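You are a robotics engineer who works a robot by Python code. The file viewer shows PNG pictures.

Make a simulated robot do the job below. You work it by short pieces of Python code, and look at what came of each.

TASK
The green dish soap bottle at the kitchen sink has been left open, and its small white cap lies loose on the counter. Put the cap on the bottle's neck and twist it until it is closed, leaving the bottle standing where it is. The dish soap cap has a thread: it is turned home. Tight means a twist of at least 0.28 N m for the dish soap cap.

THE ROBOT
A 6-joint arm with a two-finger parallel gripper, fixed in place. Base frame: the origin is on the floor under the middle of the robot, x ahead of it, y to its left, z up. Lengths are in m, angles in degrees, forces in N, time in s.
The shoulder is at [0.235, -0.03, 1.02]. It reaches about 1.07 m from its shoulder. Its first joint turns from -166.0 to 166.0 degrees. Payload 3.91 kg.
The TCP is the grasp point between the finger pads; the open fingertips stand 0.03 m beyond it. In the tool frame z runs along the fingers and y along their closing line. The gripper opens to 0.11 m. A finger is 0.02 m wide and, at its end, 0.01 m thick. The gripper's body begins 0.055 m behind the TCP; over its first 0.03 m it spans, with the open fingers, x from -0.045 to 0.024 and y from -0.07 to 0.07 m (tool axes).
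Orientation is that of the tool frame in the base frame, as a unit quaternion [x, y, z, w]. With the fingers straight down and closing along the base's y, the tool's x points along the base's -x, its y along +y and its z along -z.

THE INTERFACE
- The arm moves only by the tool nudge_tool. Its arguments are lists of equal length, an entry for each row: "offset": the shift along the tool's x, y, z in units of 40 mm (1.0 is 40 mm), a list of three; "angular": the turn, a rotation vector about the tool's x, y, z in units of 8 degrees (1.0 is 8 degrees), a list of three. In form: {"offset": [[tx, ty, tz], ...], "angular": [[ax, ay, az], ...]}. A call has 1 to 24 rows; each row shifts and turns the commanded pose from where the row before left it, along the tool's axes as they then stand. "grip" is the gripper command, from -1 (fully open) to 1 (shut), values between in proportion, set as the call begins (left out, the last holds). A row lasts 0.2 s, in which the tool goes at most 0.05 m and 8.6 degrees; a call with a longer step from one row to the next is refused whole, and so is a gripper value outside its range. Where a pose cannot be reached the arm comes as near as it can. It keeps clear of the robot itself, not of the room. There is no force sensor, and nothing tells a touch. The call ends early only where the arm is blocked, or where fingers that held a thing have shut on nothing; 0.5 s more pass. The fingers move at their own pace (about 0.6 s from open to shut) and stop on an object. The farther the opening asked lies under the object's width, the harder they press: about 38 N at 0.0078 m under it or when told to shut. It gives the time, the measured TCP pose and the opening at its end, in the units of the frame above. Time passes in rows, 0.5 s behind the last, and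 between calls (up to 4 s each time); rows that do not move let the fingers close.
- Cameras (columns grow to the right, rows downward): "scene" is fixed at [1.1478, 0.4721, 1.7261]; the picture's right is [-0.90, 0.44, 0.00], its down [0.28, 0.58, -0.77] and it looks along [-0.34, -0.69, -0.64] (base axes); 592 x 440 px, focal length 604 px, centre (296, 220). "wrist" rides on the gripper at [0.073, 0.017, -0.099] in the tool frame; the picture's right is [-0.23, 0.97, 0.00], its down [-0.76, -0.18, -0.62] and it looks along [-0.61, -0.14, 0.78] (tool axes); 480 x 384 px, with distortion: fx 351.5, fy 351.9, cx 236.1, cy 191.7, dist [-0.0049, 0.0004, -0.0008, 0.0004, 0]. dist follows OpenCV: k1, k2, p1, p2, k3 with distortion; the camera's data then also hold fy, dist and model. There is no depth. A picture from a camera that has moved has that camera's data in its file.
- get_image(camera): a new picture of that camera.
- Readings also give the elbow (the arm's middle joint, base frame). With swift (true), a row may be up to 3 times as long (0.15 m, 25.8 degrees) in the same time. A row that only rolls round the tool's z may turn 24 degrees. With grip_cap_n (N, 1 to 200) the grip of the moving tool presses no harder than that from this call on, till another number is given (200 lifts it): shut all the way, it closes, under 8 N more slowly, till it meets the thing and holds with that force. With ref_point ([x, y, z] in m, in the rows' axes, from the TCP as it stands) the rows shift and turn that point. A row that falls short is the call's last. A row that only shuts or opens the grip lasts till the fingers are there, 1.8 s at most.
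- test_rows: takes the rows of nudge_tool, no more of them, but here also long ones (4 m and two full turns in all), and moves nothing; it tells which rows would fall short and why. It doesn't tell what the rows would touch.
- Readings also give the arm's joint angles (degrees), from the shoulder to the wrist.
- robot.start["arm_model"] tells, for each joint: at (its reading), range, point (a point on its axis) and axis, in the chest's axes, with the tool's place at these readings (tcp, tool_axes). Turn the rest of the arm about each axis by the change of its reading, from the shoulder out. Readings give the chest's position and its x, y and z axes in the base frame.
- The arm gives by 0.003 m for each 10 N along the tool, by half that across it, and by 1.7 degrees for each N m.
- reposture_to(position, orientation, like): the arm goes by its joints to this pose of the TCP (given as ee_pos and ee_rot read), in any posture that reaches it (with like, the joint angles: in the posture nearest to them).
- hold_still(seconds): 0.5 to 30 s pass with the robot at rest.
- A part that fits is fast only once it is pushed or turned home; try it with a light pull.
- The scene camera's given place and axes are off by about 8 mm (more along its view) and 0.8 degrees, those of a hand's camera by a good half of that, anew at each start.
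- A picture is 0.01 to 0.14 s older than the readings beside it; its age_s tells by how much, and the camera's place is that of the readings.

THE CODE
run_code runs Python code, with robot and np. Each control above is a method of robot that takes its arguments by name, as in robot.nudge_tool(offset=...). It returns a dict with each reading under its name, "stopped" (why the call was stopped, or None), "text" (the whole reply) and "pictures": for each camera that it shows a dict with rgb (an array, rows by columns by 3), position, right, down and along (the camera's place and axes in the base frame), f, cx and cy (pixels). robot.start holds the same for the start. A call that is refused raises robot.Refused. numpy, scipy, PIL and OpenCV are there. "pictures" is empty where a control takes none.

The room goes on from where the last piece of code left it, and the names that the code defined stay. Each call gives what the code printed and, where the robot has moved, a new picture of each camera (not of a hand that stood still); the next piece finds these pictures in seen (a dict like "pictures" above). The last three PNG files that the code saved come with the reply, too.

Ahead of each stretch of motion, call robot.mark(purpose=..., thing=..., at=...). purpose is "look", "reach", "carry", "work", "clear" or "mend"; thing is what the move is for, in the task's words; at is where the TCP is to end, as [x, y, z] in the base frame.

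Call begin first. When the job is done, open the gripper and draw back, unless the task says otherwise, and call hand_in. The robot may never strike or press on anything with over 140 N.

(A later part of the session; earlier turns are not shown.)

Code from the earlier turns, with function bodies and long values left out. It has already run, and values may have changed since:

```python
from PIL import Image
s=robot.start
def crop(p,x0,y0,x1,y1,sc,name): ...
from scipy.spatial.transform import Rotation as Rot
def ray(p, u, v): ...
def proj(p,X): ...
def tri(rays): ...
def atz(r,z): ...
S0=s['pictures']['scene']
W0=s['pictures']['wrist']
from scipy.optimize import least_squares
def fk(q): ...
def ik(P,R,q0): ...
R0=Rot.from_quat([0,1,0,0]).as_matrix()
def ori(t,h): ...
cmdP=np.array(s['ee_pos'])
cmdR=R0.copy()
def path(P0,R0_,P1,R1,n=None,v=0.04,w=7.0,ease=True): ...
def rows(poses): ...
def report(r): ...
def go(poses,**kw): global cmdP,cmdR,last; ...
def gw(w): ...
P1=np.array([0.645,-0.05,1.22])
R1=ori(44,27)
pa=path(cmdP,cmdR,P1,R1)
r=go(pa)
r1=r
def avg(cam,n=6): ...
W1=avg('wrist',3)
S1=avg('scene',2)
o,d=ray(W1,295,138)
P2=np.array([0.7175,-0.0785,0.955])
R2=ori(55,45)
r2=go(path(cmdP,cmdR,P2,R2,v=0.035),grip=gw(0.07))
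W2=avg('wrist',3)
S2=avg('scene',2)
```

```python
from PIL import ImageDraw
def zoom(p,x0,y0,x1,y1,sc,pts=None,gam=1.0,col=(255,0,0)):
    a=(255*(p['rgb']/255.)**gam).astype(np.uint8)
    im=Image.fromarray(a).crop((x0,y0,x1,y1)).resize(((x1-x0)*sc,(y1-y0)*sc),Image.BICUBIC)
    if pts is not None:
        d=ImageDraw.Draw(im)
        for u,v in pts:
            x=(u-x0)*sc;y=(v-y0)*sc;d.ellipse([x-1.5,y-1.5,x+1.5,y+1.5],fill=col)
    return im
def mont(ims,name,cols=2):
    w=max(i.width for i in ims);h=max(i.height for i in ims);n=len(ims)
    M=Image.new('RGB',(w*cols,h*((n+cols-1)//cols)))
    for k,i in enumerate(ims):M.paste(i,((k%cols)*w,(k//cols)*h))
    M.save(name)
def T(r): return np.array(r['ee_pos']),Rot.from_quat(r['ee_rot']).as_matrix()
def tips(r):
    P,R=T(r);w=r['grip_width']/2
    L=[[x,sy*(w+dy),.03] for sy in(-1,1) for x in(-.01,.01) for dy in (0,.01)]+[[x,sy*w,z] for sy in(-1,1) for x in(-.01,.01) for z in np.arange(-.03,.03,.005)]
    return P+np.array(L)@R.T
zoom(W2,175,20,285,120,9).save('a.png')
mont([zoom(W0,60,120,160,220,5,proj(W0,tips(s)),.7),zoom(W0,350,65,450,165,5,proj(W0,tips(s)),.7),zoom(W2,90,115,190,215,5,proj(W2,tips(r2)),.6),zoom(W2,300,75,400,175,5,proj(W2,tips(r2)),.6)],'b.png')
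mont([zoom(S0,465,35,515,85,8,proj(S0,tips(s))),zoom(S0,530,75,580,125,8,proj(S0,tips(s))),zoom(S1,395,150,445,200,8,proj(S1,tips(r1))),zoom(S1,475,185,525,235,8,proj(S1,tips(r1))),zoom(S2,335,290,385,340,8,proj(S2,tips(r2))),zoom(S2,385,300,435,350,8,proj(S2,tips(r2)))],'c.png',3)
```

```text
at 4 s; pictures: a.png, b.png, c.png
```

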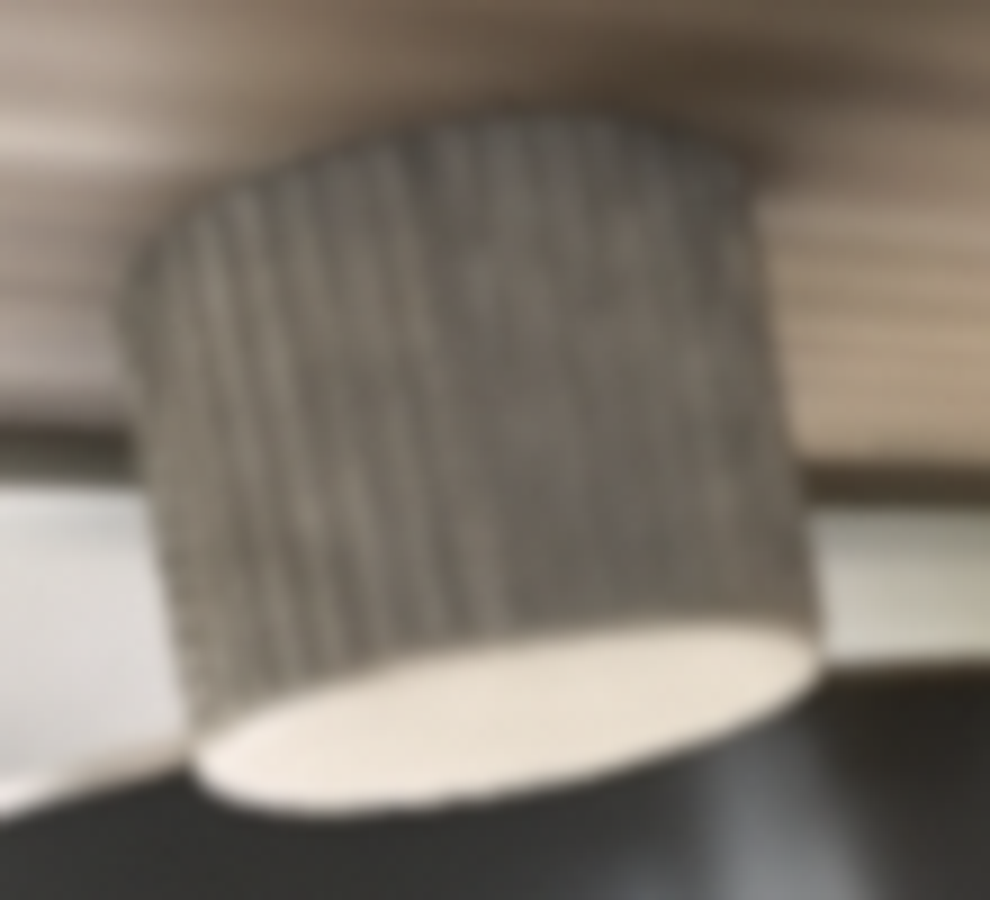

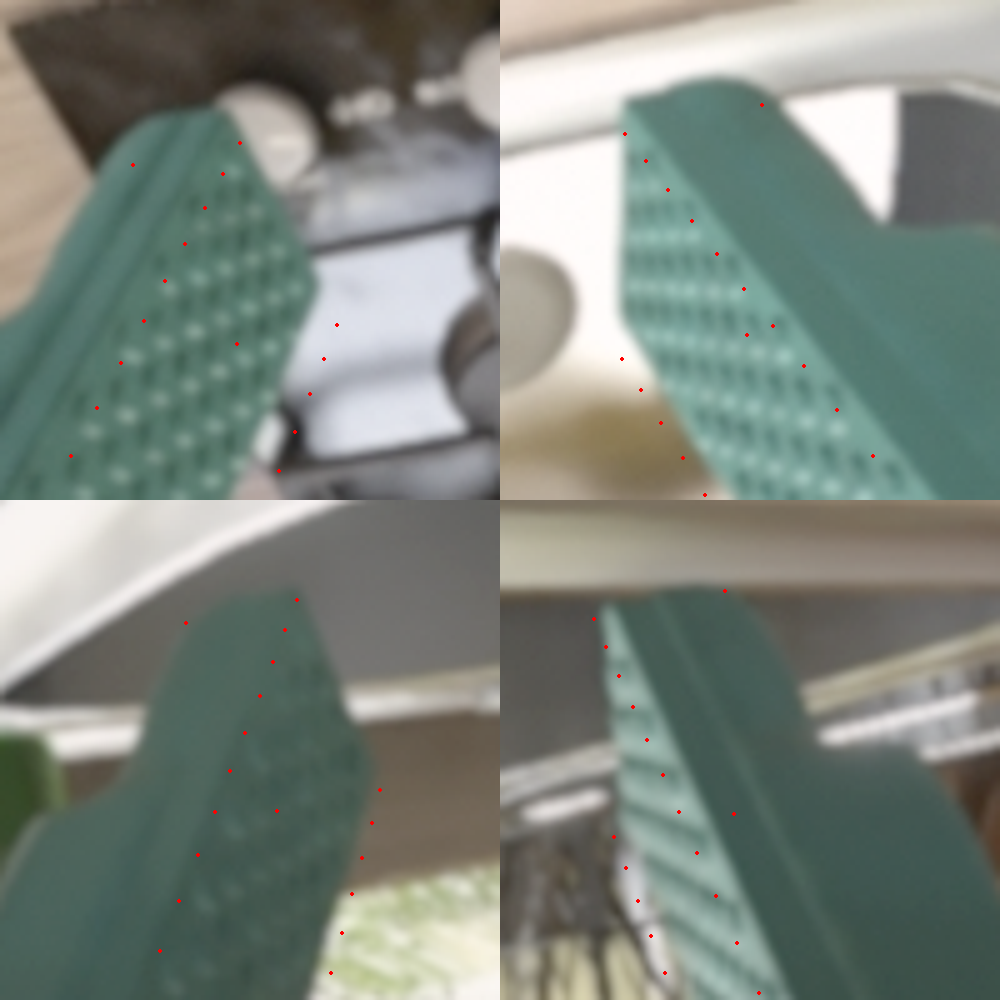

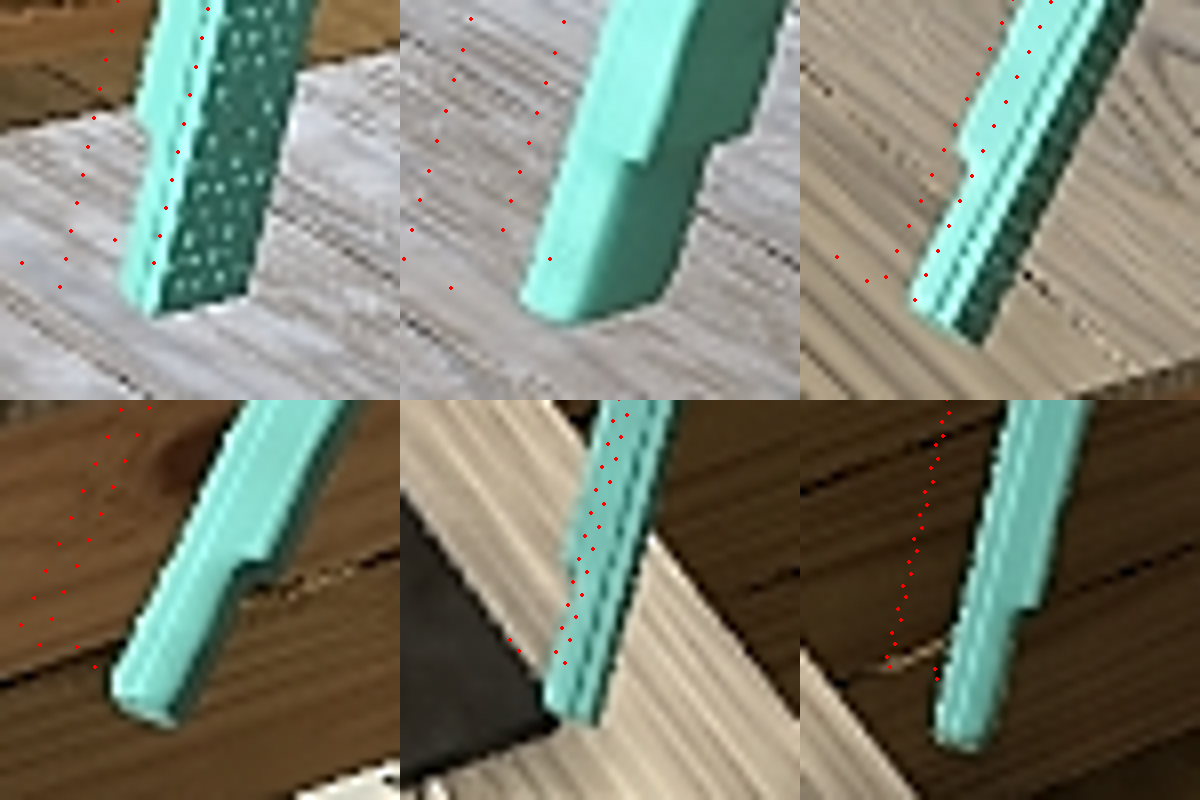

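```python
def camR(p):
    M=np.c_[p['right'],p['down'],p['along']];U,_,V=np.linalg.svd(M);return U@V
for r,W,c in [(s,W0,(np.array(s['ee_pos']),R0)),(r1,W1,(P1,R1)),(r2,W2,(P2,R2))]:
    for nm,(P,R) in [('read',T(r)),('cmd',c),('fk',fk(r['joint angles']))]:
        print(nm,P,(R.T@(W['position']-P))*1000,np.degrees(Rot.from_matrix(R.T@camR(W)).as_rotvec()))
g=robot.get_image(camera='wrist');print(g['text'])
print(r2['text'])
```

```text
read [ 0.5896 -0.0441  1.387 ] [ 74.3  15.8 -98.3] [-27.4089 -34.5091  98.7652]
cmd [ 0.5896 -0.0441  1.387 ] [ 74.3  15.8 -98.3] [-27.4089 -34.5091  98.7652]
fk [ 0.5888 -0.0454  1.3871] [ 73.4832  17.1397 -98.1705] [-27.4032 -34.5059  98.7687]
read [ 0.6446 -0.0509  1.2203] [ 73.9859  16.4599 -98.4835] [-27.2618 -34.5555  98.6718]
cmd [ 0.645 -0.05   1.22 ] [ 74.4114  15.3751 -99.2445] [-27.5122 -34.3576  98.8112]
fk [ 0.6434 -0.0514  1.22  ] [ 72.8694  16.4449 -97.7519] [-27.3121 -34.5904  98.7611]
read [ 0.718  -0.0793  0.9552] [ 72.544   16.6864 -99.6487] [-27.2849 -34.4313  98.7187]
cmd [ 0.7175 -0.0785  0.955 ] [ 72.4939  16.1927 -99.8708] [-27.1576 -34.6149  98.7628]
fk [ 0.7166 -0.0801  0.9544] [ 71.1932  16.2723 -98.7203] [-27.3606 -34.5285  98.6085]
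taken
clock: 4.5
ee_pos: [0.718, -0.0793, 0.9552]
ee_rot: [-0.338, 0.82, 0.176, 0.427]
grip_width: 0.0702
joint angles: [24.8, 14.8, 0.0, 135.3, 87.0, 50.2, -142.4]
elbow: [0.3721, -0.0942, 1.4251]
joints allow a turn about the tool's z of: [310.0, -30.0]
chest position: [0.2347, -0.0007, 1.019]
chest axes: [[1.0, 0.0, -0.0002], [0.0, 1.0, 0.0001], [0.0002, -0.0001, 1.0]]
at 4 s; pictures: none, as the robot has not moved
```

```python
tc0=np.array([.0732,.0167,-.0989]);Rc0=Rot.from_rotvec(np.radians([-27.33,-34.50,98.73])).as_matrix()
def mkcam(p,pos,R):
    q=dict(p);q['position']=pos;q['right'],q['down'],q['along']=R.T;return q
def toolest(r,W):
    Pa,Ra=T(r);Rb=camR(W)@Rc0.T;Pb=W['position']-Rb@tc0
    return (Pa+Pb)/2,Rot.from_matrix([Ra,Rb]).mean().as_matrix()
frames={0:(s,W0),1:(r1,W1),2:(r2,W2)}
th=np.linspace(0,2*np.pi,73)
def circ(c,rad,R=np.eye(3)): return c+rad*np.c_[np.cos(th),np.sin(th),0*th]@R.T
def cdist(poly,pts):
    pts=np.array(pts,float);a=poly[:-1];d=poly[1:]-a
    t=np.clip(((pts[:,None]-a)*d).sum(2)/(d*d).sum(1),0,1);e=pts[:,None]-(a+t[...,None]*d);n=np.linalg.norm(e,axis=2);k=n.argmin(1);i=np.arange(len(pts))
    return n[i,k]*np.sign(e[i,k,0]*d[k,1]-e[i,k,1]*d[k,0])
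def Z(o,sc,L): return np.array(o)+np.array(L,float)/sc
tipobs=[('w',0,-1,1,(103.6,140.8)),('w',0,-1,-1,(123.8,177)),('w',0,1,1,(374.8,85)),('w',0,1,-1,(374,128.6)),
('w',2,-1,1,(149.4,132.6)),('w',2,-1,-1,(165.6,170)),('w',2,1,1,(320.4,95.6)),('w',2,1,-1,(324,139.4)),
('s',0,-1,-1,(484.75,74.75)),('s',0,-1,1,(496,71.6)),('s',0,1,-1,(544.75,112.25)),('s',1,-1,-1,(414,190.6)),('s',1,-1,1,(417.25,193.25)),('s',1,1,-1,(488.6,220.2)),
('s',2,-1,1,(335+198/8,290+327/8)),('s',2,1,-1,(385+133/8,300+327/8))]
ptobs={'sink':[('s',0,(350.2,351.1),1),('w',0,(240,101.8),1),('w',2,(132.8,70.4),1.5)],
'hob':[('s',0,(355.2,329.6),1.5),('w',0,(216.4,91.5),1.5),('w',2,(71.2,52),2.5)],
'hob2':[('s',0,(282.5,228),1),('w',0,(62,125.5),1.5)],
'knob':[('s',0,(298.5,286.5),1),('w',0,(163,136.5),1)]}
# circle observations: (cam, frame, circle name, points, sigma)
cobs=[('w',2,'captop',Z((175,20),9,[(195,762),(230,800),(320,814),(450,803),(600,773),(720,732),(800,688),(820,660),(790,632),(700,622),(560,632),(400,660),(280,703)]),.7),
('w',2,'capbot',Z((175,20),9,[(115,305),(140,250),(200,197),(300,155),(420,120),(550,105),(650,112),(720,140),(750,175)]),1),
('s',0,'captop',Z((340,325),12,[(420,229),(480,245),(523,282),(541,335),(519,394),(470,420),(420,428),(351,247),(307,291)]),.7),
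('s',0,'capbot',Z((340,325),12,[(287,440),(301,489),(350,527),(410,541),(470,525),(515,480)]),.7),
('w',0,'captop',Z((200,50),5,[(233,190),(283,142),(333,190),(283,239)]),.6)]
nobs=[('s',0,'ring',(119.6,343.3),.5),('w',1,'ring',(143.8,196),.7),('s',0,'ntop',(116.1,325.7),.7),('w',1,'ntop',(145.4,210),.7)]
def rv(x): return Rot.from_rotvec(x).as_matrix()
par={'sc':np.zeros(6),'wc':np.zeros(6),'fin':np.array([.01,.03,0.]),'cap':np.array([.75,-.045,.88,.028,.017]),'neck':np.array([1.132,-.048,1.136,1.163]),
'sink':np.array([.7765,-.078,.885]),'hob':np.array([.7457,-.1137,.886]),'hob2':np.array([.7437,-.414,.89]),'knob':np.array([.8,-.23,.91])}
def cams(p):
    Sc=mkcam(S0,S0['position']+p['sc'][:3],camR(S0)@rv(p['sc'][3:]));tool={};Wc={}
    for k,(r,W) in frames.items():
        P,R=test[k];d=p['f%d'%k];P=P+d[:3];R=rv(d[3:])@R;tool[k]=(P,R)
        Wc[k]=mkcam(W,P+R@(tc0+p['wc'][:3]),R@Rc0@rv(p['wc'][3:]))
    return Sc,Wc,tool
extra=[]
def resid(p,verbose=False):
    Sc,Wc,tool=cams(p);out={}
    C=lambda c,k: Sc if c=='s' else Wc[k]
    out['prior']=np.r_[p['sc'][:3]/.008,p['sc'][3:]/np.radians(.7),p['wc'][:3]/.003,p['wc'][3:]/np.radians(.4),(p['fin']-[.01,.03,0])/[.0005,.0007,.0005]]
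    out['fr']=np.concatenate([p['f%d'%k]/np.r_[[.0004]*3,[np.radians(.08)]*3] for k in frames])
    e=[]
    for c,k,sy,sx,uv in tipobs:
        P,R=tool[k];X=P+R@np.array([sx*p['fin'][0],sy*(frames[k][0]['grip_width']/2+p['fin'][2]),p['fin'][1]])
        e+=list((proj(C(c,k),X)[0]-uv)/.8)
    out['tips']=np.array(e)
    for n,L in ptobs.items(): out[n]=np.concatenate([(proj(C(c,k),p[n])[0]-uv)/sg for c,k,uv,sg in L])
    cp=p['cap'];cs={'captop':circ(cp[:3]+[0,0,cp[3]],cp[4]),'capbot':circ(cp[:3],cp[4])}
    for c,k,n,pts,sg in cobs: out[c+str(k)+n]=cdist(proj(C(c,k),cs[n]),pts)/sg
    nk=p['neck'];np_={'ring':nk[[0,1,2]],'ntop':nk[[0,1,3]]}
    out['neck']=np.concatenate([(proj(C(c,k),np_[n])[0]-uv)/sg for c,k,n,uv,sg in nobs])
    for f in extra: out.update(f(p,Sc,Wc,tool))
    if verbose:
        for k,v in out.items(): print(k,v.round(1))
    return np.concatenate(list(out.values()))
def solve(verbose=True):
    global par,test
    test={k:toolest(*frames[k]) for k in frames}
    for k in frames: par.setdefault('f%d'%k,np.zeros(6))
    keys=list(par);sz=np.cumsum([0]+[len(par[k]) for k in keys])
    un=lambda x:{k:x[sz[i]:sz[i+1]] for i,k in enumerate(keys)}
    o=least_squares(lambda x:resid(un(x)),np.concatenate([par[k] for k in keys]),x_scale=.001,loss='soft_l1',f_scale=2,diff_step=None,max_nfev=40)
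    par=un(o.x);sd=un(np.sqrt(np.diag(np.linalg.pinv(o.jac.T@o.jac))))
    if verbose: resid(par,True)
    for k in keys:
        if not(k[0]=='f' and k[1].isdigit()): print(k,(par[k]*1000).round(1),'+-',(sd[k]*1000).round(1))
solve()
```

```text
prior [-0.  -2.  -1.9  0.9 -0.1 -1.1 -0.9  0.   0.2 -0.1 -0.6 -0.7 -0.7 -0.1 -0.2]
fr [-0.   0.   0.1 -0.   0.   0.1 -0.1 -0.   0.2  0.  -0.2 -0.1  0.1  0.1 -0.2 -0.2  0.2  0. ]
tips [ 0.9  0.7 -0.3  0.7 -0.2 -0.6  0.   1.  -0.5 -0.8 -0.4 -0.6  0.2  0.4  0.4 -0.5 -0.1 -0.1  0.2  0.4 -0.1 -0.1  0.2 -0.3  0.4  0.1 -1.   0.4  0.3
  0.2 -0.6  0.3]
sink [-0.1 -0.3  0.5 -0.2 -0.1 -0. ]
hob [ 0.1 -0.4  0.8 -0.1 -0.2 -0. ]
hob2 [ 0.2  0.3 -0.3  0.4]
knob [ 0.1  0.1 -0.1  0.1]
w2captop [ 0.3 -0.1 -1.4 -1.5 -1.4 -0.7 -0.1  0.5  0.  -0.4 -0.7 -1.3 -0.6]
w2capbot [-11.   -4.3   2.9   8.2  10.2   7.1   0.7  -6.8 -11.9]
s0captop [ 1.   0.9  0.9  0.6 -0.6 -1.  -1.7  1.3  0.3]
s0capbot [0.2 1.  2.  2.4 2.6 0.9]
w0captop [ 0.  -0.1 -0.3 -0.2]
neck [ 0.5 -1.1 -0.4 -1.2 -0.5  2.6  0.1  1.9]
sc [ -0.3 -16.  -14.9  10.6  -0.6 -14. ] +- [5.1 3.2 2.9 4.3 5.  2.6]
wc [-2.8  0.1  0.6 -0.8 -4.3 -5.2] +- [0.6 0.4 1.  2.4 2.7 2.4]
fin [ 9.6 29.9 -0.1] +- [0.1 0.7 0.3]
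cap [749.8 -50.3 887.8  32.1  16.5] +- [0.9 0.8 0.8 0.5 0.2]
neck [1129.3  -50.5 1140.2 1167.6] +- [1.8 1.6 1.9 2. ]
sink [776.6 -83.6 897.8] +- [1.6 1.1 1. ]
hob [ 747.2 -117.6  902.7] +- [2.1 1.1 1.3]
hob2 [ 747.4 -417.1  902.5] +- [2.4 4.1 4.7]
knob [ 800.2 -233.8  922.7] +- [1.8 2.3 3.1]
at 4 s; pictures: none, as the robot has not moved
```

```python
par['cap']=np.array([.75,-.050,.895,.025,.0165])
solve()
Sc,Wc,tool=cams(par);cp=par['cap'];cc=np.r_[circ(cp[:3],cp[4]),circ(cp[:3]+[0,0,cp[3]],cp[4])]
nk=par['neck'];nc=np.r_[circ(nk[:3],.017),circ(nk[[0,1,3]],.01)]
mont([zoom(W2,175,20,285,120,5,proj(Wc[2],cc)),zoom(S2,355,335,395,375,13,proj(Sc,cc)),zoom(S2,100,315,140,355,13,proj(Sc,nc)),zoom(W1,125,180,165,220,13,proj(Wc[1],nc))],'a.png')
zoom(S2,95,310,145,365,18,gam=.6).save('b.png')
```

```text
prior [-0.  -1.9 -1.9  0.9 -0.1 -1.2 -0.8 -0.  -0.  -0.2 -0.3 -0.7 -0.6 -0.3  0.1]
fr [ 0.2  0.   0.1 -0.  -0.3  0.1 -0.1  0.   0.1  0.  -0.1 -0.  -0.  -0.  -0.2 -0.4  0.3  0. ]
tips [ 1.   0.6 -0.2  0.6 -0.4 -0.5 -0.2  1.  -0.5 -0.8 -0.4 -0.6  0.4  0.3  0.5 -0.6 -0.2 -0.2  0.2  0.4  0.  -0.1  0.1 -0.4  0.3  0.  -0.8  0.4  0.1
  0.  -0.5  0.2]
sink [-0.4 -0.1 -0.  -0.3  0.1  0. ]
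hob [-0.2 -0.3  0.4 -0.1 -0.  -0. ]
hob2 [ 0.3  0.3 -0.4  0.4]
knob [ 0.2  0.2 -0.2  0.2]
w2captop [-0.3 -0.3 -1.5 -1.5 -1.3 -0.6  0.3  1.2  0.3 -0.3 -0.7 -1.5 -0.9]
w2capbot [ 0.9  1.1  0.2  0.3 -0.2 -0.4 -0.5 -0.3 -0.7]
s0captop [-0.1 -0.2  0.   0.4  0.2  0.3 -0.2  0.7  0.6]
s0capbot [ 0.4 -0.4 -0.4 -0.3  0.4  0.6]
w0captop [-0.1 -0.2  0.2  0.2]
neck [ 0.4 -1.1 -0.3 -1.3 -0.6  2.5  0.2  1.8]
sc [ -0.1 -15.3 -15.3  11.2  -0.8 -15. ] +- [5.1 3.2 2.9 4.3 5.  2.6]
wc [-2.4 -0.1 -0.1 -1.1 -2.2 -4.9] +- [0.6 0.4 1.  2.4 2.6 2.4]
fin [ 9.7 29.8  0.1] +- [0.1 0.7 0.3]
cap [750.8 -49.2 895.1  24.4  16.8] +- [0.9 0.8 0.7 0.3 0.2]
neck [1129.4  -49.7 1140.3 1167.8] +- [1.8 1.6 1.9 2. ]
sink [777.  -83.5 897.6] +- [1.6 1.1 1. ]
hob [ 747.7 -117.7  902.5] +- [2.1 1.1 1.3]
hob2 [ 748.  -415.9  903.5] +- [2.3 4.1 4.7]
knob [ 800.6 -232.8  923.6] +- [1.8 2.2 3.1]
at 4 s; pictures: a.png, b.png
```

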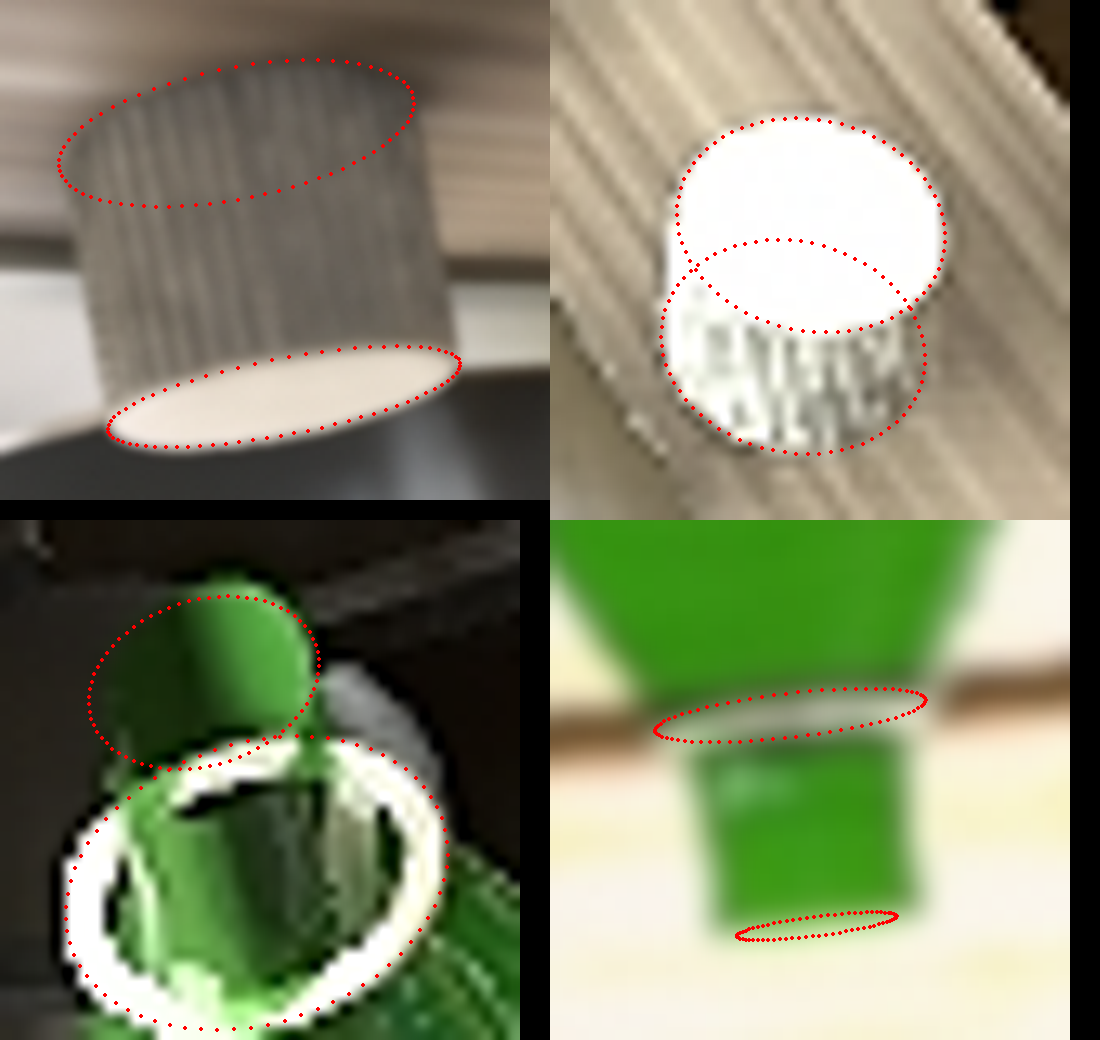

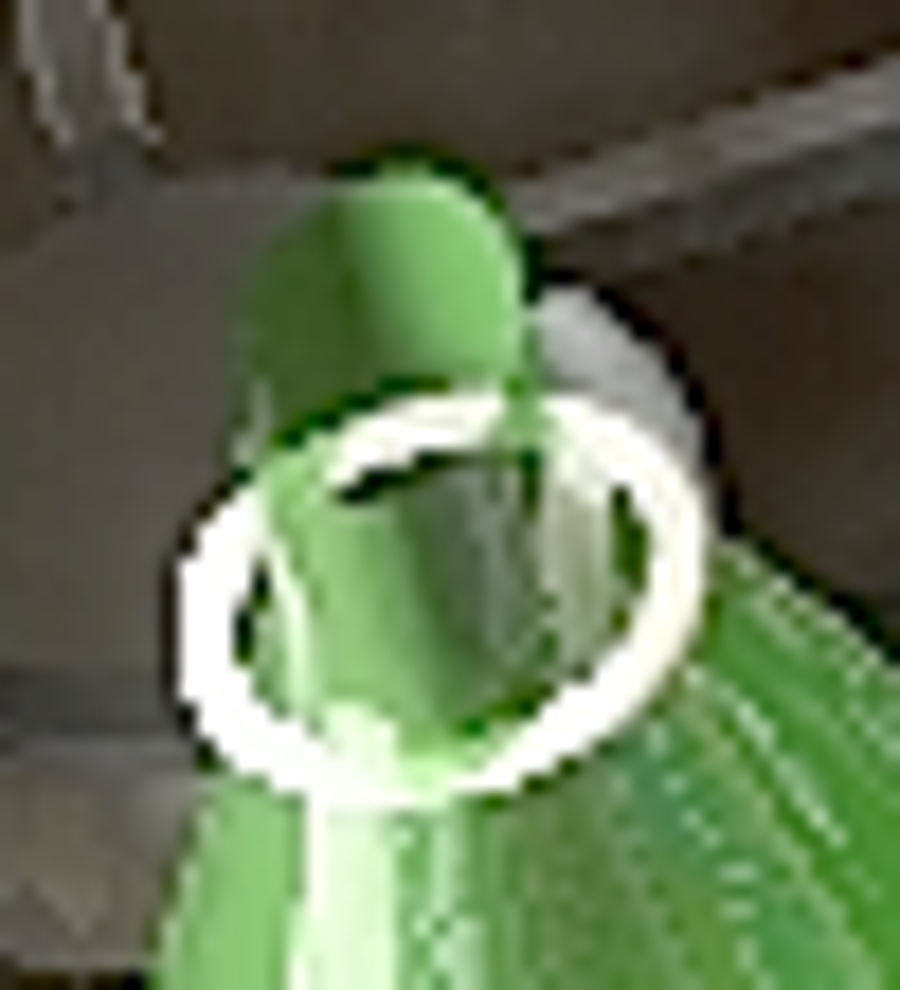

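```python
offs=[tool[0][0]-np.array(s['ee_pos']),tool[1][0]-P1,tool[2][0]-P2];print(np.array(offs)*1000)
cmdP=cmdP+np.mean(offs,0)
hd=lambda h:np.array([np.cos(np.radians(h)),np.sin(np.radians(h)),0])
P3=np.array([cp[0],cp[1],0.9245])-0.017*hd(45)
r3=go(path(cmdP,cmdR,P3,R2,n=5),grip=gw(0.049))
W3=avg('wrist',3);S3=avg('scene',2)
P,R=toolest(r3,W3);Wc3=mkcam(W3,P+R@(tc0+par['wc'][:3]),R@Rc0@rv(par['wc'][3:]))
print(R.T@(cp[:3]+[0,0,.014]-P))
zoom(W3,130,60,350,240,5,proj(Wc3,cc),.7).save('a.png');zoom(S3,340,300,420,385,10).save('b.png')
```

```text
[[-0.4428 -0.4104 -0.2226]
 [-0.4925 -1.1068 -0.0839]
 [ 0.3865 -0.8685  0.5504]]
t 5.9 stopped None pos [0.7388, -0.0612, 0.9255] err mm [-0.01 -0.02  1.  ] rot err [ 0.1   0.03 -0.15] grip 0.0489 q [21.2, 19.8, 0.0, 133.8, 93.3, 48.5, -147.2]
[ 0.0039 -0.0004  0.0234]
at 6 s; pictures: scene, wrist, a.png, b.png
```

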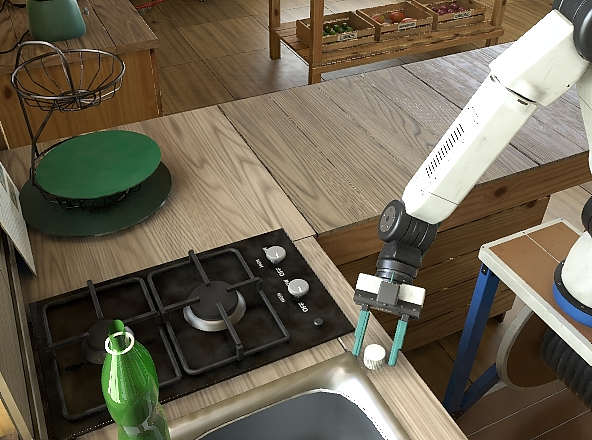

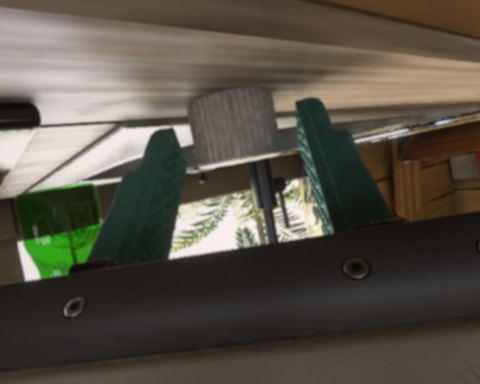

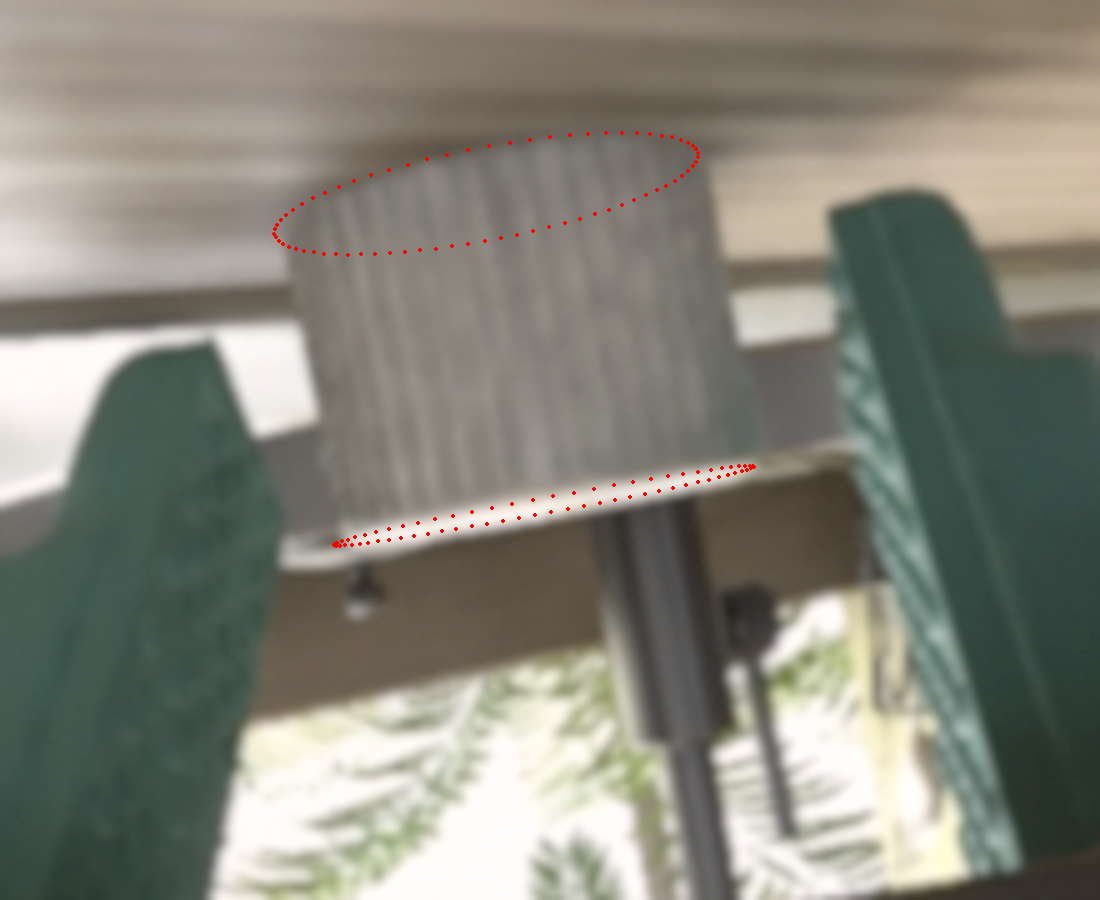

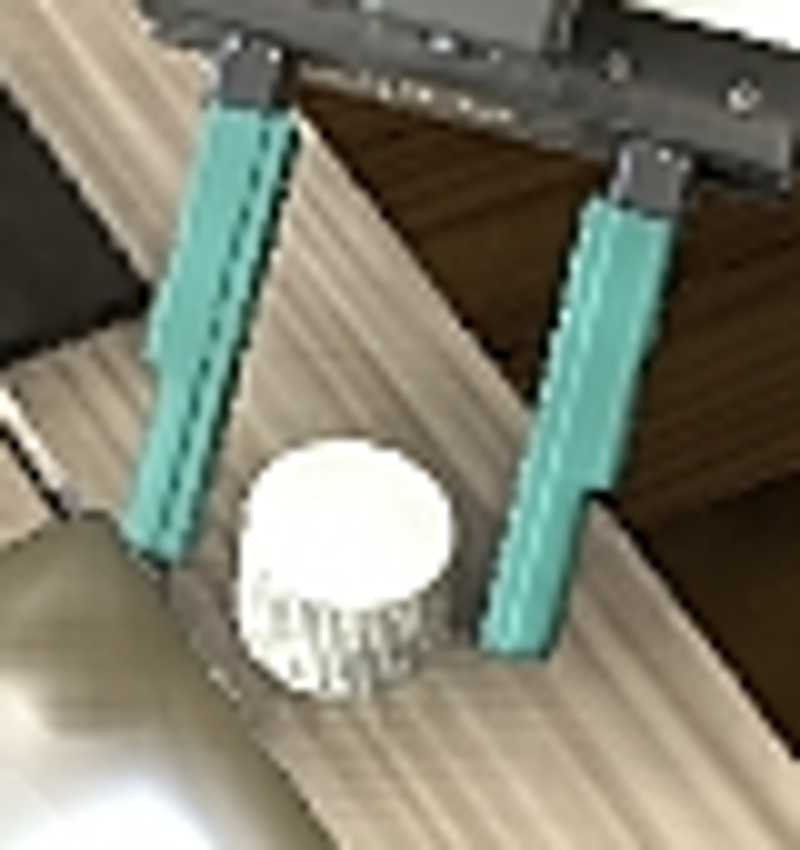

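```python
r4=go([(cmdP,cmdR)],grip=1)
W4=avg('wrist',3);S4=avg('scene',2)
zoom(W4,130,60,350,240,5,proj(Wc3,cc),.7).save('a.png');zoom(S4,340,300,420,385,10,proj(Sc,cc)).save('b.png')
```

```text
t 6.9 stopped None pos [0.7388, -0.0613, 0.9254] err mm [-0.01 -0.12  0.9 ] rot err [ 0.01 -0.01 -0.2 ] grip 0.0324 q [21.2, 19.9, 0.0, 133.8, 93.3, 48.5, -147.2]
at 7 s; pictures: scene, wrist, a.png, b.png
```

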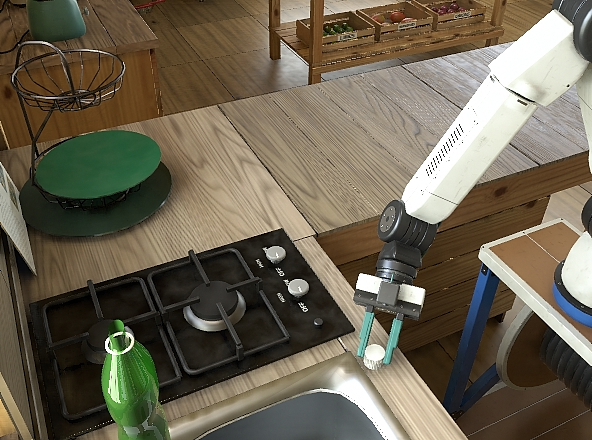

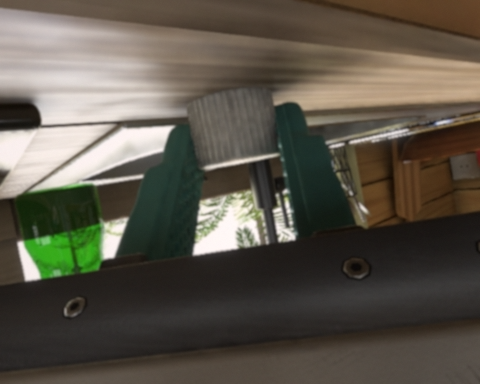

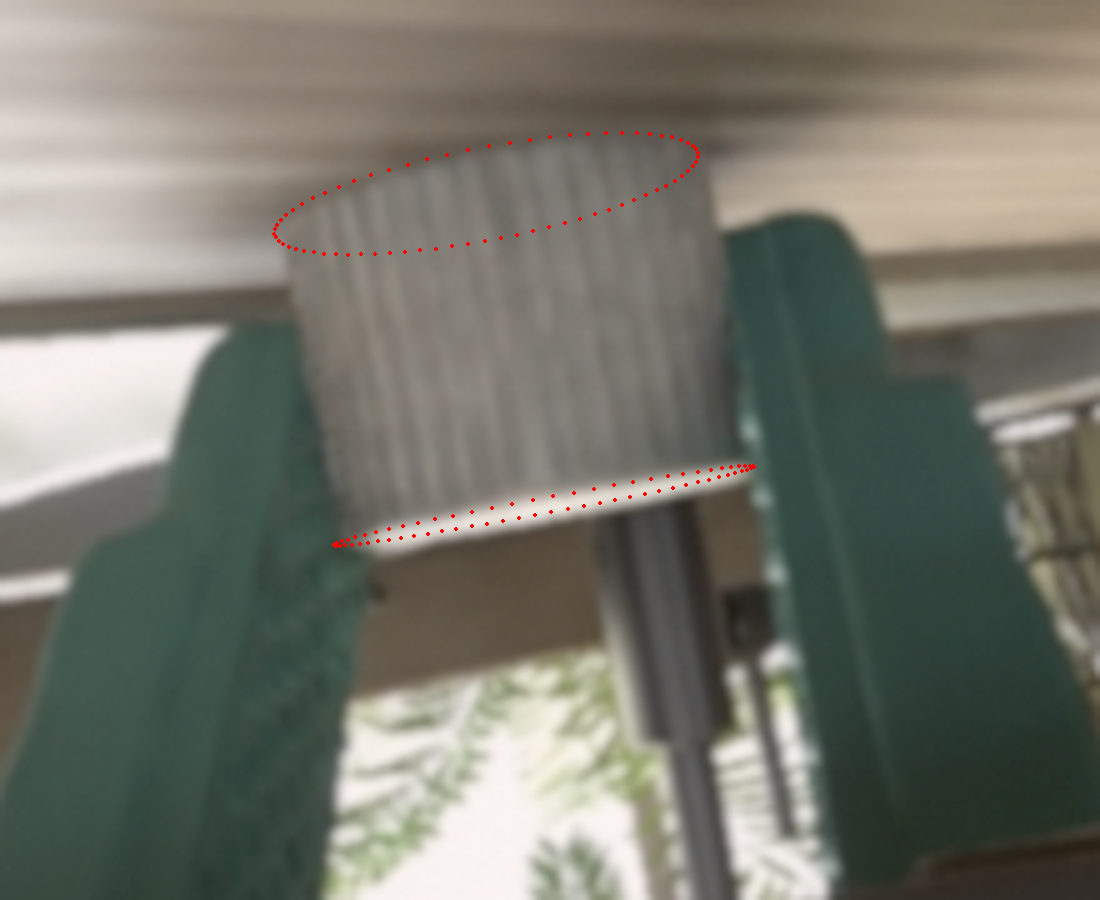

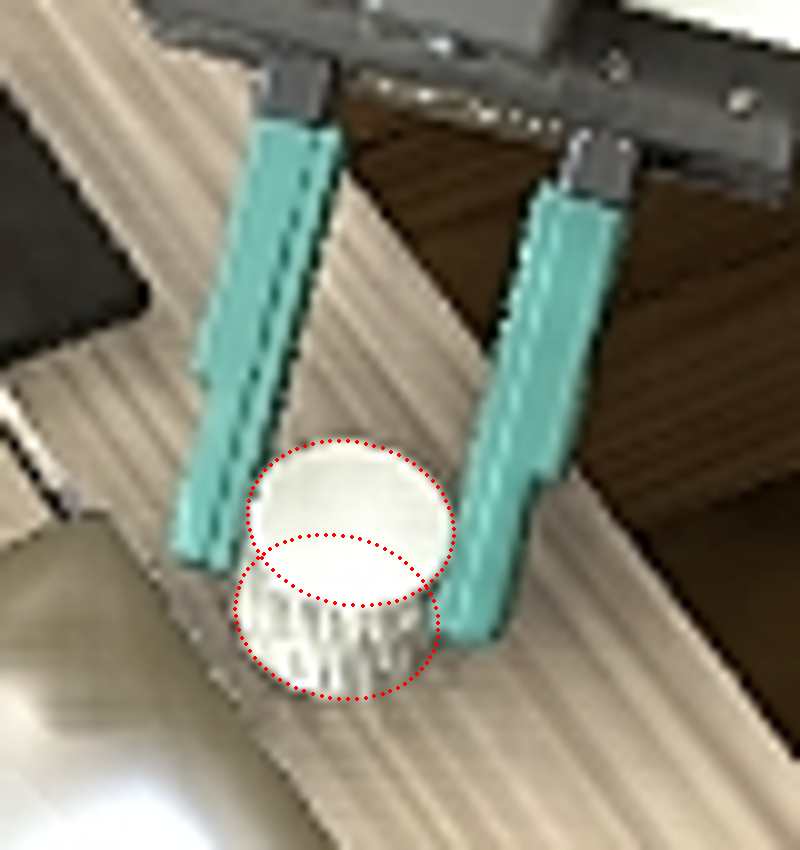

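```python
P4,R4=toolest(r4,W4)
capT=R4.T@(cp[:3]-P4);capT[1]=0;print(capT,R2@capT)
def bez(P0,C,P1,R0_,R1,n):
    t=np.linspace(0,1,400)[:,None];B=(1-t)**2*P0+2*t*(1-t)*C+t*t*P1
    L=np.r_[0,np.cumsum(np.linalg.norm(np.diff(B,axis=0),axis=1))]
    w=np.minimum(1,np.minimum(np.arange(1,n+1)/2.5,np.arange(n,0,-1)/4.));u=np.cumsum(w)/w.sum()
    r_=Rot.from_matrix(R1@R0_.T).as_rotvec()
    return [(np.array([np.interp(k*L[-1],L,B[:,i]) for i in range(3)]),rv(r_*k)@R0_) for k in u]
P5=np.array([nk[0],nk[1],1.181])-R2@capT
pp=bez(cmdP,np.array([0.77,-0.061,1.225]),P5,cmdR,R2,17)
off,ang=rows(pp);print(np.linalg.norm(off,axis=1).max(),robot.test_rows(offset=off,angular=ang)['text']);print(np.array([p for p,_ in pp])[-6:])
robot.mark(purpose="carry",thing="dish soap cap",at=[float(P5[0]),float(P5[1]),1.175])
r5=go(pp)
W5=avg('wrist',3);S5=avg('scene',2)
zoom(W5,130,0,350,190,5,None,.8).save('a.png');zoom(S5,80,270,170,370,10,None,.8).save('b.png')
```

```text
[0.0153 0.     0.0314] [ 0.012   0.012  -0.0305]
0.9128872694564766 every row is in reach
[[ 0.99   -0.0615  1.2042]
 [ 1.0262 -0.0615  1.2091]
 [ 1.0626 -0.0616  1.2116]
 [ 1.09   -0.0616  1.2121]
 [ 1.1083 -0.0617  1.2118]
 [ 1.1174 -0.0617  1.2115]]
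t 10.9 stopped None pos [1.1179, -0.0625, 1.2121] err mm [ 0.48 -0.8   0.59] rot err [ 0.06 -0.27 -0.11] grip 0.0324 q [11.2, 48.6, 0.0, 39.5, 49.3, 64.0, -67.5]
at 11 s; pictures: scene, wrist, a.png, b.png
```

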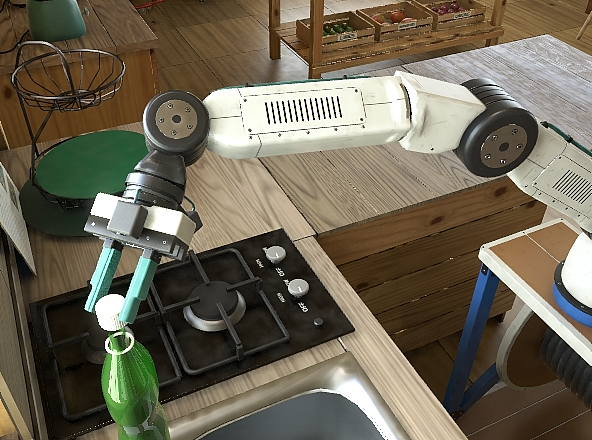

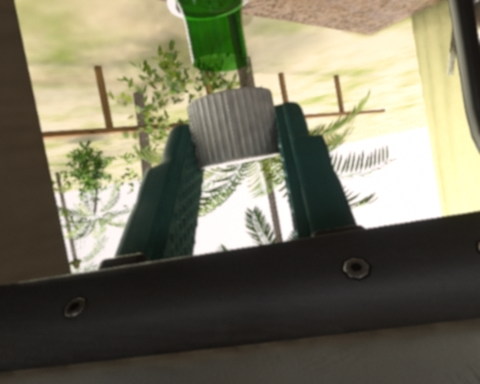

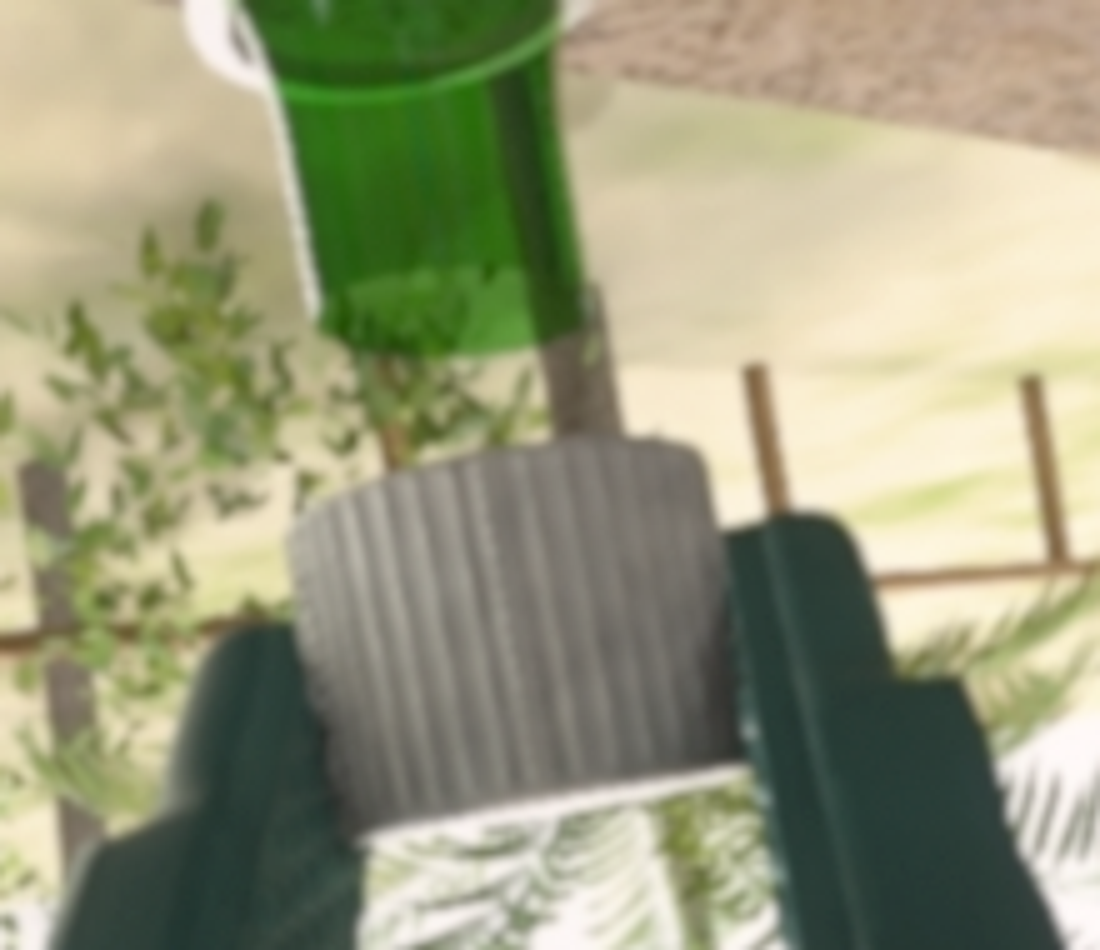

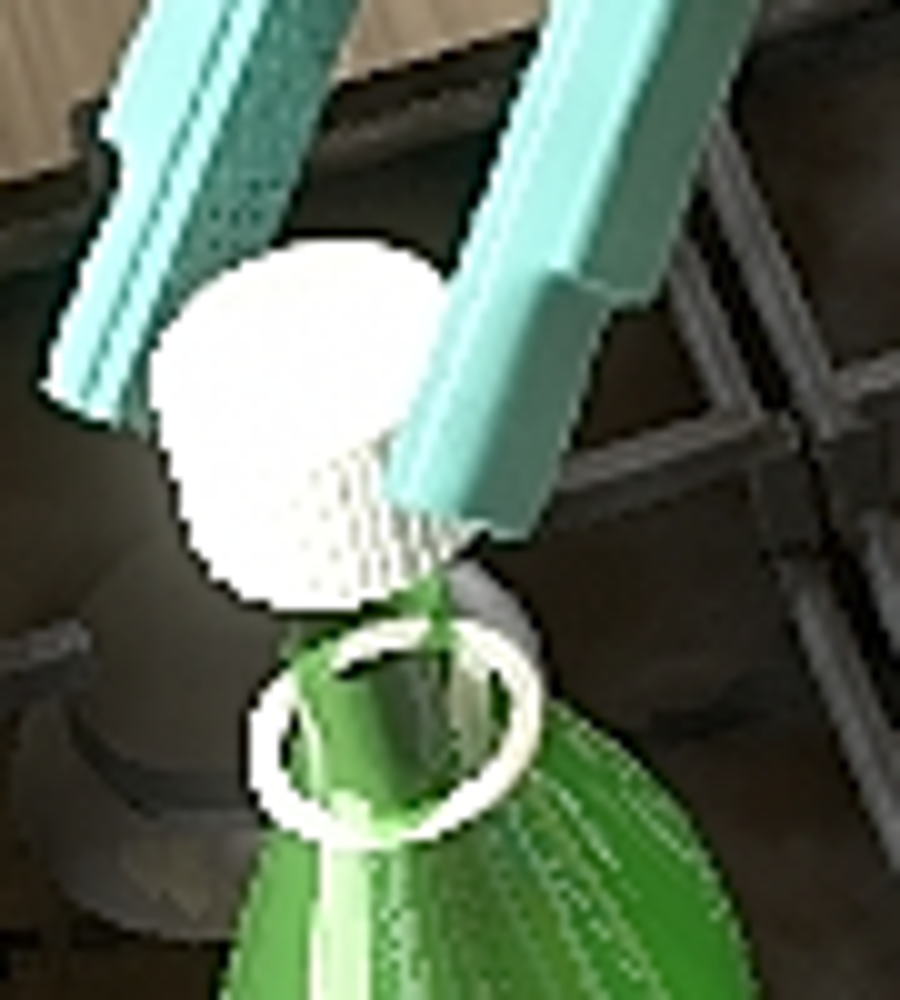

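```python
frames[4]=(r4,W4);frames[5]=(r5,W5)
tipobs+=[('s',5,-1,-1,(80+11.2,270+42.5)),('s',5,1,-1,(80+38.3,270+49.0))]
cobs+=[('w',4,'capbot',Z((130,0),5,[(290,540),(310,510),(380,478),(470,452),(560,440),(640,438),(690,447),(706,465)]),.7)]
par['held']=capT.copy();par['nk2']=np.array([.0105,.012,.0168])
nobs=[('w',1,'ring',(143.8,196),1.),('w',1,'ntop',(145.4,210),1.)]
def ell(c,a,b): return c+np.c_[a*np.cos(th),b*np.sin(th),0*th]
def ex5(p,Sc,Wc,tool):
    P,R=tool[5];Rr=R@tool[4][1].T;c=P+R@p['held'];h=p['cap'][3];rad=p['cap'][4];nk=p['neck'];a,b,rr=p['nk2']
    bot=circ(c,rad,Rr);top=circ(c+Rr[:,2]*h,rad,Rr);nt=ell(nk[[0,1,3]],a,b);ring=circ(nk[:3],rr)
    w=lambda L:Z((130,0),5,L);sz=lambda L:Z((80,270),10,L)
    return {'h4':(tool[4][0]+tool[4][1]@p['held']-p['cap'][:3])/.0004,'hy':p['held'][1:2]/.0003,
    'wb':cdist(proj(Wc[5],bot),w([(290,540),(310,510),(380,478),(470,452),(560,440),(640,438),(690,447),(706,465)]))/.7,
    'wt':cdist(proj(Wc[5],top),w([(450,812),(550,793),(650,775)]))/1,
    'wn':cdist(proj(Wc[5],nt),w([(312,318),(350,346),(400,355),(470,355),(540,345),(583,325),(590,300),(420,272),(480,265),(360,288)]))/1,
    'wr':cdist(proj(Wc[5],ring),w([(186,15),(195,50),(225,78),(260,92),(590,10),(565,32)]))/1.5,
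    'st':cdist(proj(Sc,top),sz([(150,380),(165,330),(210,280),(270,248),(340,238),(400,247),(440,275)]))/.5,
    'sb':cdist(proj(Sc,bot),sz([(180,520),(200,565),(250,600),(310,612),(380,598),(440,565)]))/.5,
    'sr':cdist(proj(Sc,ring),sz([(250,760),(262,710),(340,632),(420,616),(480,628),(525,660),(542,710),(525,770),(470,822),(380,848),(300,835),(262,800)]))/.5,
    'sn':cdist(proj(Sc,nt),Z((95,310),18,[(245,330),(270,250),(330,195),(410,172),(480,195),(520,260),(520,300)]))/.6}
extra=[ex5];solve()
Sc,Wc,tool=cams(par);nk=par['neck'];P,R=tool[5];c=P+R@par['held'];print('cap bottom',c,'neck-cap',(nk[:2]-c[:2])*1000,'tool-cmd',(P-cmdP)*1000)
pts=np.r_[circ(c,par['cap'][4]),circ(c+[0,0,par['cap'][3]],par['cap'][4]),ell(nk[[0,1,3]],*par['nk2'][:2]),circ(nk[:3],par['nk2'][2])]
zoom(W5,130,0,350,190,5,proj(Wc[5],pts),.8).save('a.png');zoom(S5,80,270,170,370,10,proj(Sc,pts),.8).save('b.png')
```

```text
prior [ 0.7 -2.1 -2.   1.1  0.4 -1.2 -0.6 -0.  -0.4  0.  -0.2 -0.8 -0.5 -0.3  0.8]
fr [ 0.3 -0.1  0.3 -0.2 -0.6 -0.1  0.   0.1  0.   0.  -0.1  0.  -0.1  0.7  0.  -0.2  0.3  0.1 -0.  -0.7 -0.3 -0.4  0.  -0.  -0.2  0.1  0.  -0.1  0.2
  0.1]
tips [ 1.4  0.3  0.1  0.4 -0.7 -0.4 -0.6  1.1 -0.5 -1.  -0.5 -0.7  0.7  0.3  0.7 -0.6 -0.4 -0.2 -0.1  0.5  0.5  0.   0.  -0.6  0.2 -0.1 -0.3  0.3 -0.2
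  0.1 -0.2  0.2  0.5 -1.8 -0.8 -0.3]
sink [-0.5 -0.1 -0.2 -0.1  0.2 -0. ]
hob [-0.3 -0.4  0.2 -0.1  0.1 -0.1]
hob2 [ 0.2  0.2 -0.3  0.3]
knob [ 0.1  0.1 -0.1  0.1]
w2captop [-0.3 -0.6 -1.6 -1.6 -1.4 -0.6  0.2  1.3  0.6 -0.1 -0.5 -1.2 -0.7]
w2capbot [ 0.7  0.8 -0.1 -0.  -0.5 -0.7 -0.8 -0.5 -0.6]
s0captop [-0.  -0.1  0.2  0.6  0.3  0.3 -0.2  0.7  0.6]
s0capbot [ 0.5 -0.4 -0.4 -0.2  0.5  0.7]
w0captop [ 0.  -0.3  0.3  0.5]
w4capbot [ 0.8  0.4 -0.2 -0.9 -0.2  0.4  1.  -0.4]
neck [-0.1 -0.2  0.1  0.6]
h4 [ 0.2 -0.  -0.1]
hy [0.3]
wb [ 0.9  0.6 -0.  -0.7 -0.1  0.5  0.9 -0.6]
wt [-0.8 -0.7 -0.8]
wn [ 0.5  0.7  0.  -0.4 -0.8  0.2  2.8 -0.9 -1.2 -0.3]
wr [ 0.2 -0.4 -0.7 -0.7 -0.1 -0.1]
st [ 0.2  0.4 -0.1 -0.6 -0.6 -0.8 -0.4]
sb [-2.  -0.5  0.  -0.3  0.1  0.3]
sr [ 0.4  0.5 -0.8 -0.   0.8  1.1  1.  -0.1 -0.8 -0.6 -0.7 -0. ]
sn [ 1.3  0.8 -0.2 -1.8 -2.4 -1.   0.4]
sc [  5.7 -16.7 -16.3  13.1   5.3 -14.5] +- [2.8 1.9 2.1 2.4 3.5 1.4]
wc [-1.9 -0.1 -1.3  0.3 -1.4 -5.6] +- [0.5 0.3 0.9 1.9 2.  2.1]
fin [ 9.8 29.8  0.4] +- [0.1 0.7 0.2]
cap [750.6 -49.  895.1  24.4  16.9] +- [0.6 0.6 0.5 0.2 0.1]
neck [1130.6  -49.4 1141.1 1166.4] +- [0.7 0.7 0.7 0.6]
sink [776.7 -83.6 897.5] +- [1.4 1.  0.9]
hob [ 747.3 -118.   902.5] +- [2.  1.1 1.2]
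hob2 [ 746.7 -414.6  905.2] +- [2.1 3.9 4.3]
knob [ 799.9 -232.5  924.2] +- [1.7 2.1 3. ]
held [15.1  0.1 31.5] +- [0.3 0.2 0.8]
nk2 [ 9.1 13.3 17.3] +- [0.4 0.4 0.2]
cap bottom [ 1.13   -0.0498  1.1814] neck-cap [0.5489 0.4339] tool-cmd [ 0.3527 -0.3409  0.209 ]
at 11 s; pictures: a.png, b.png
```

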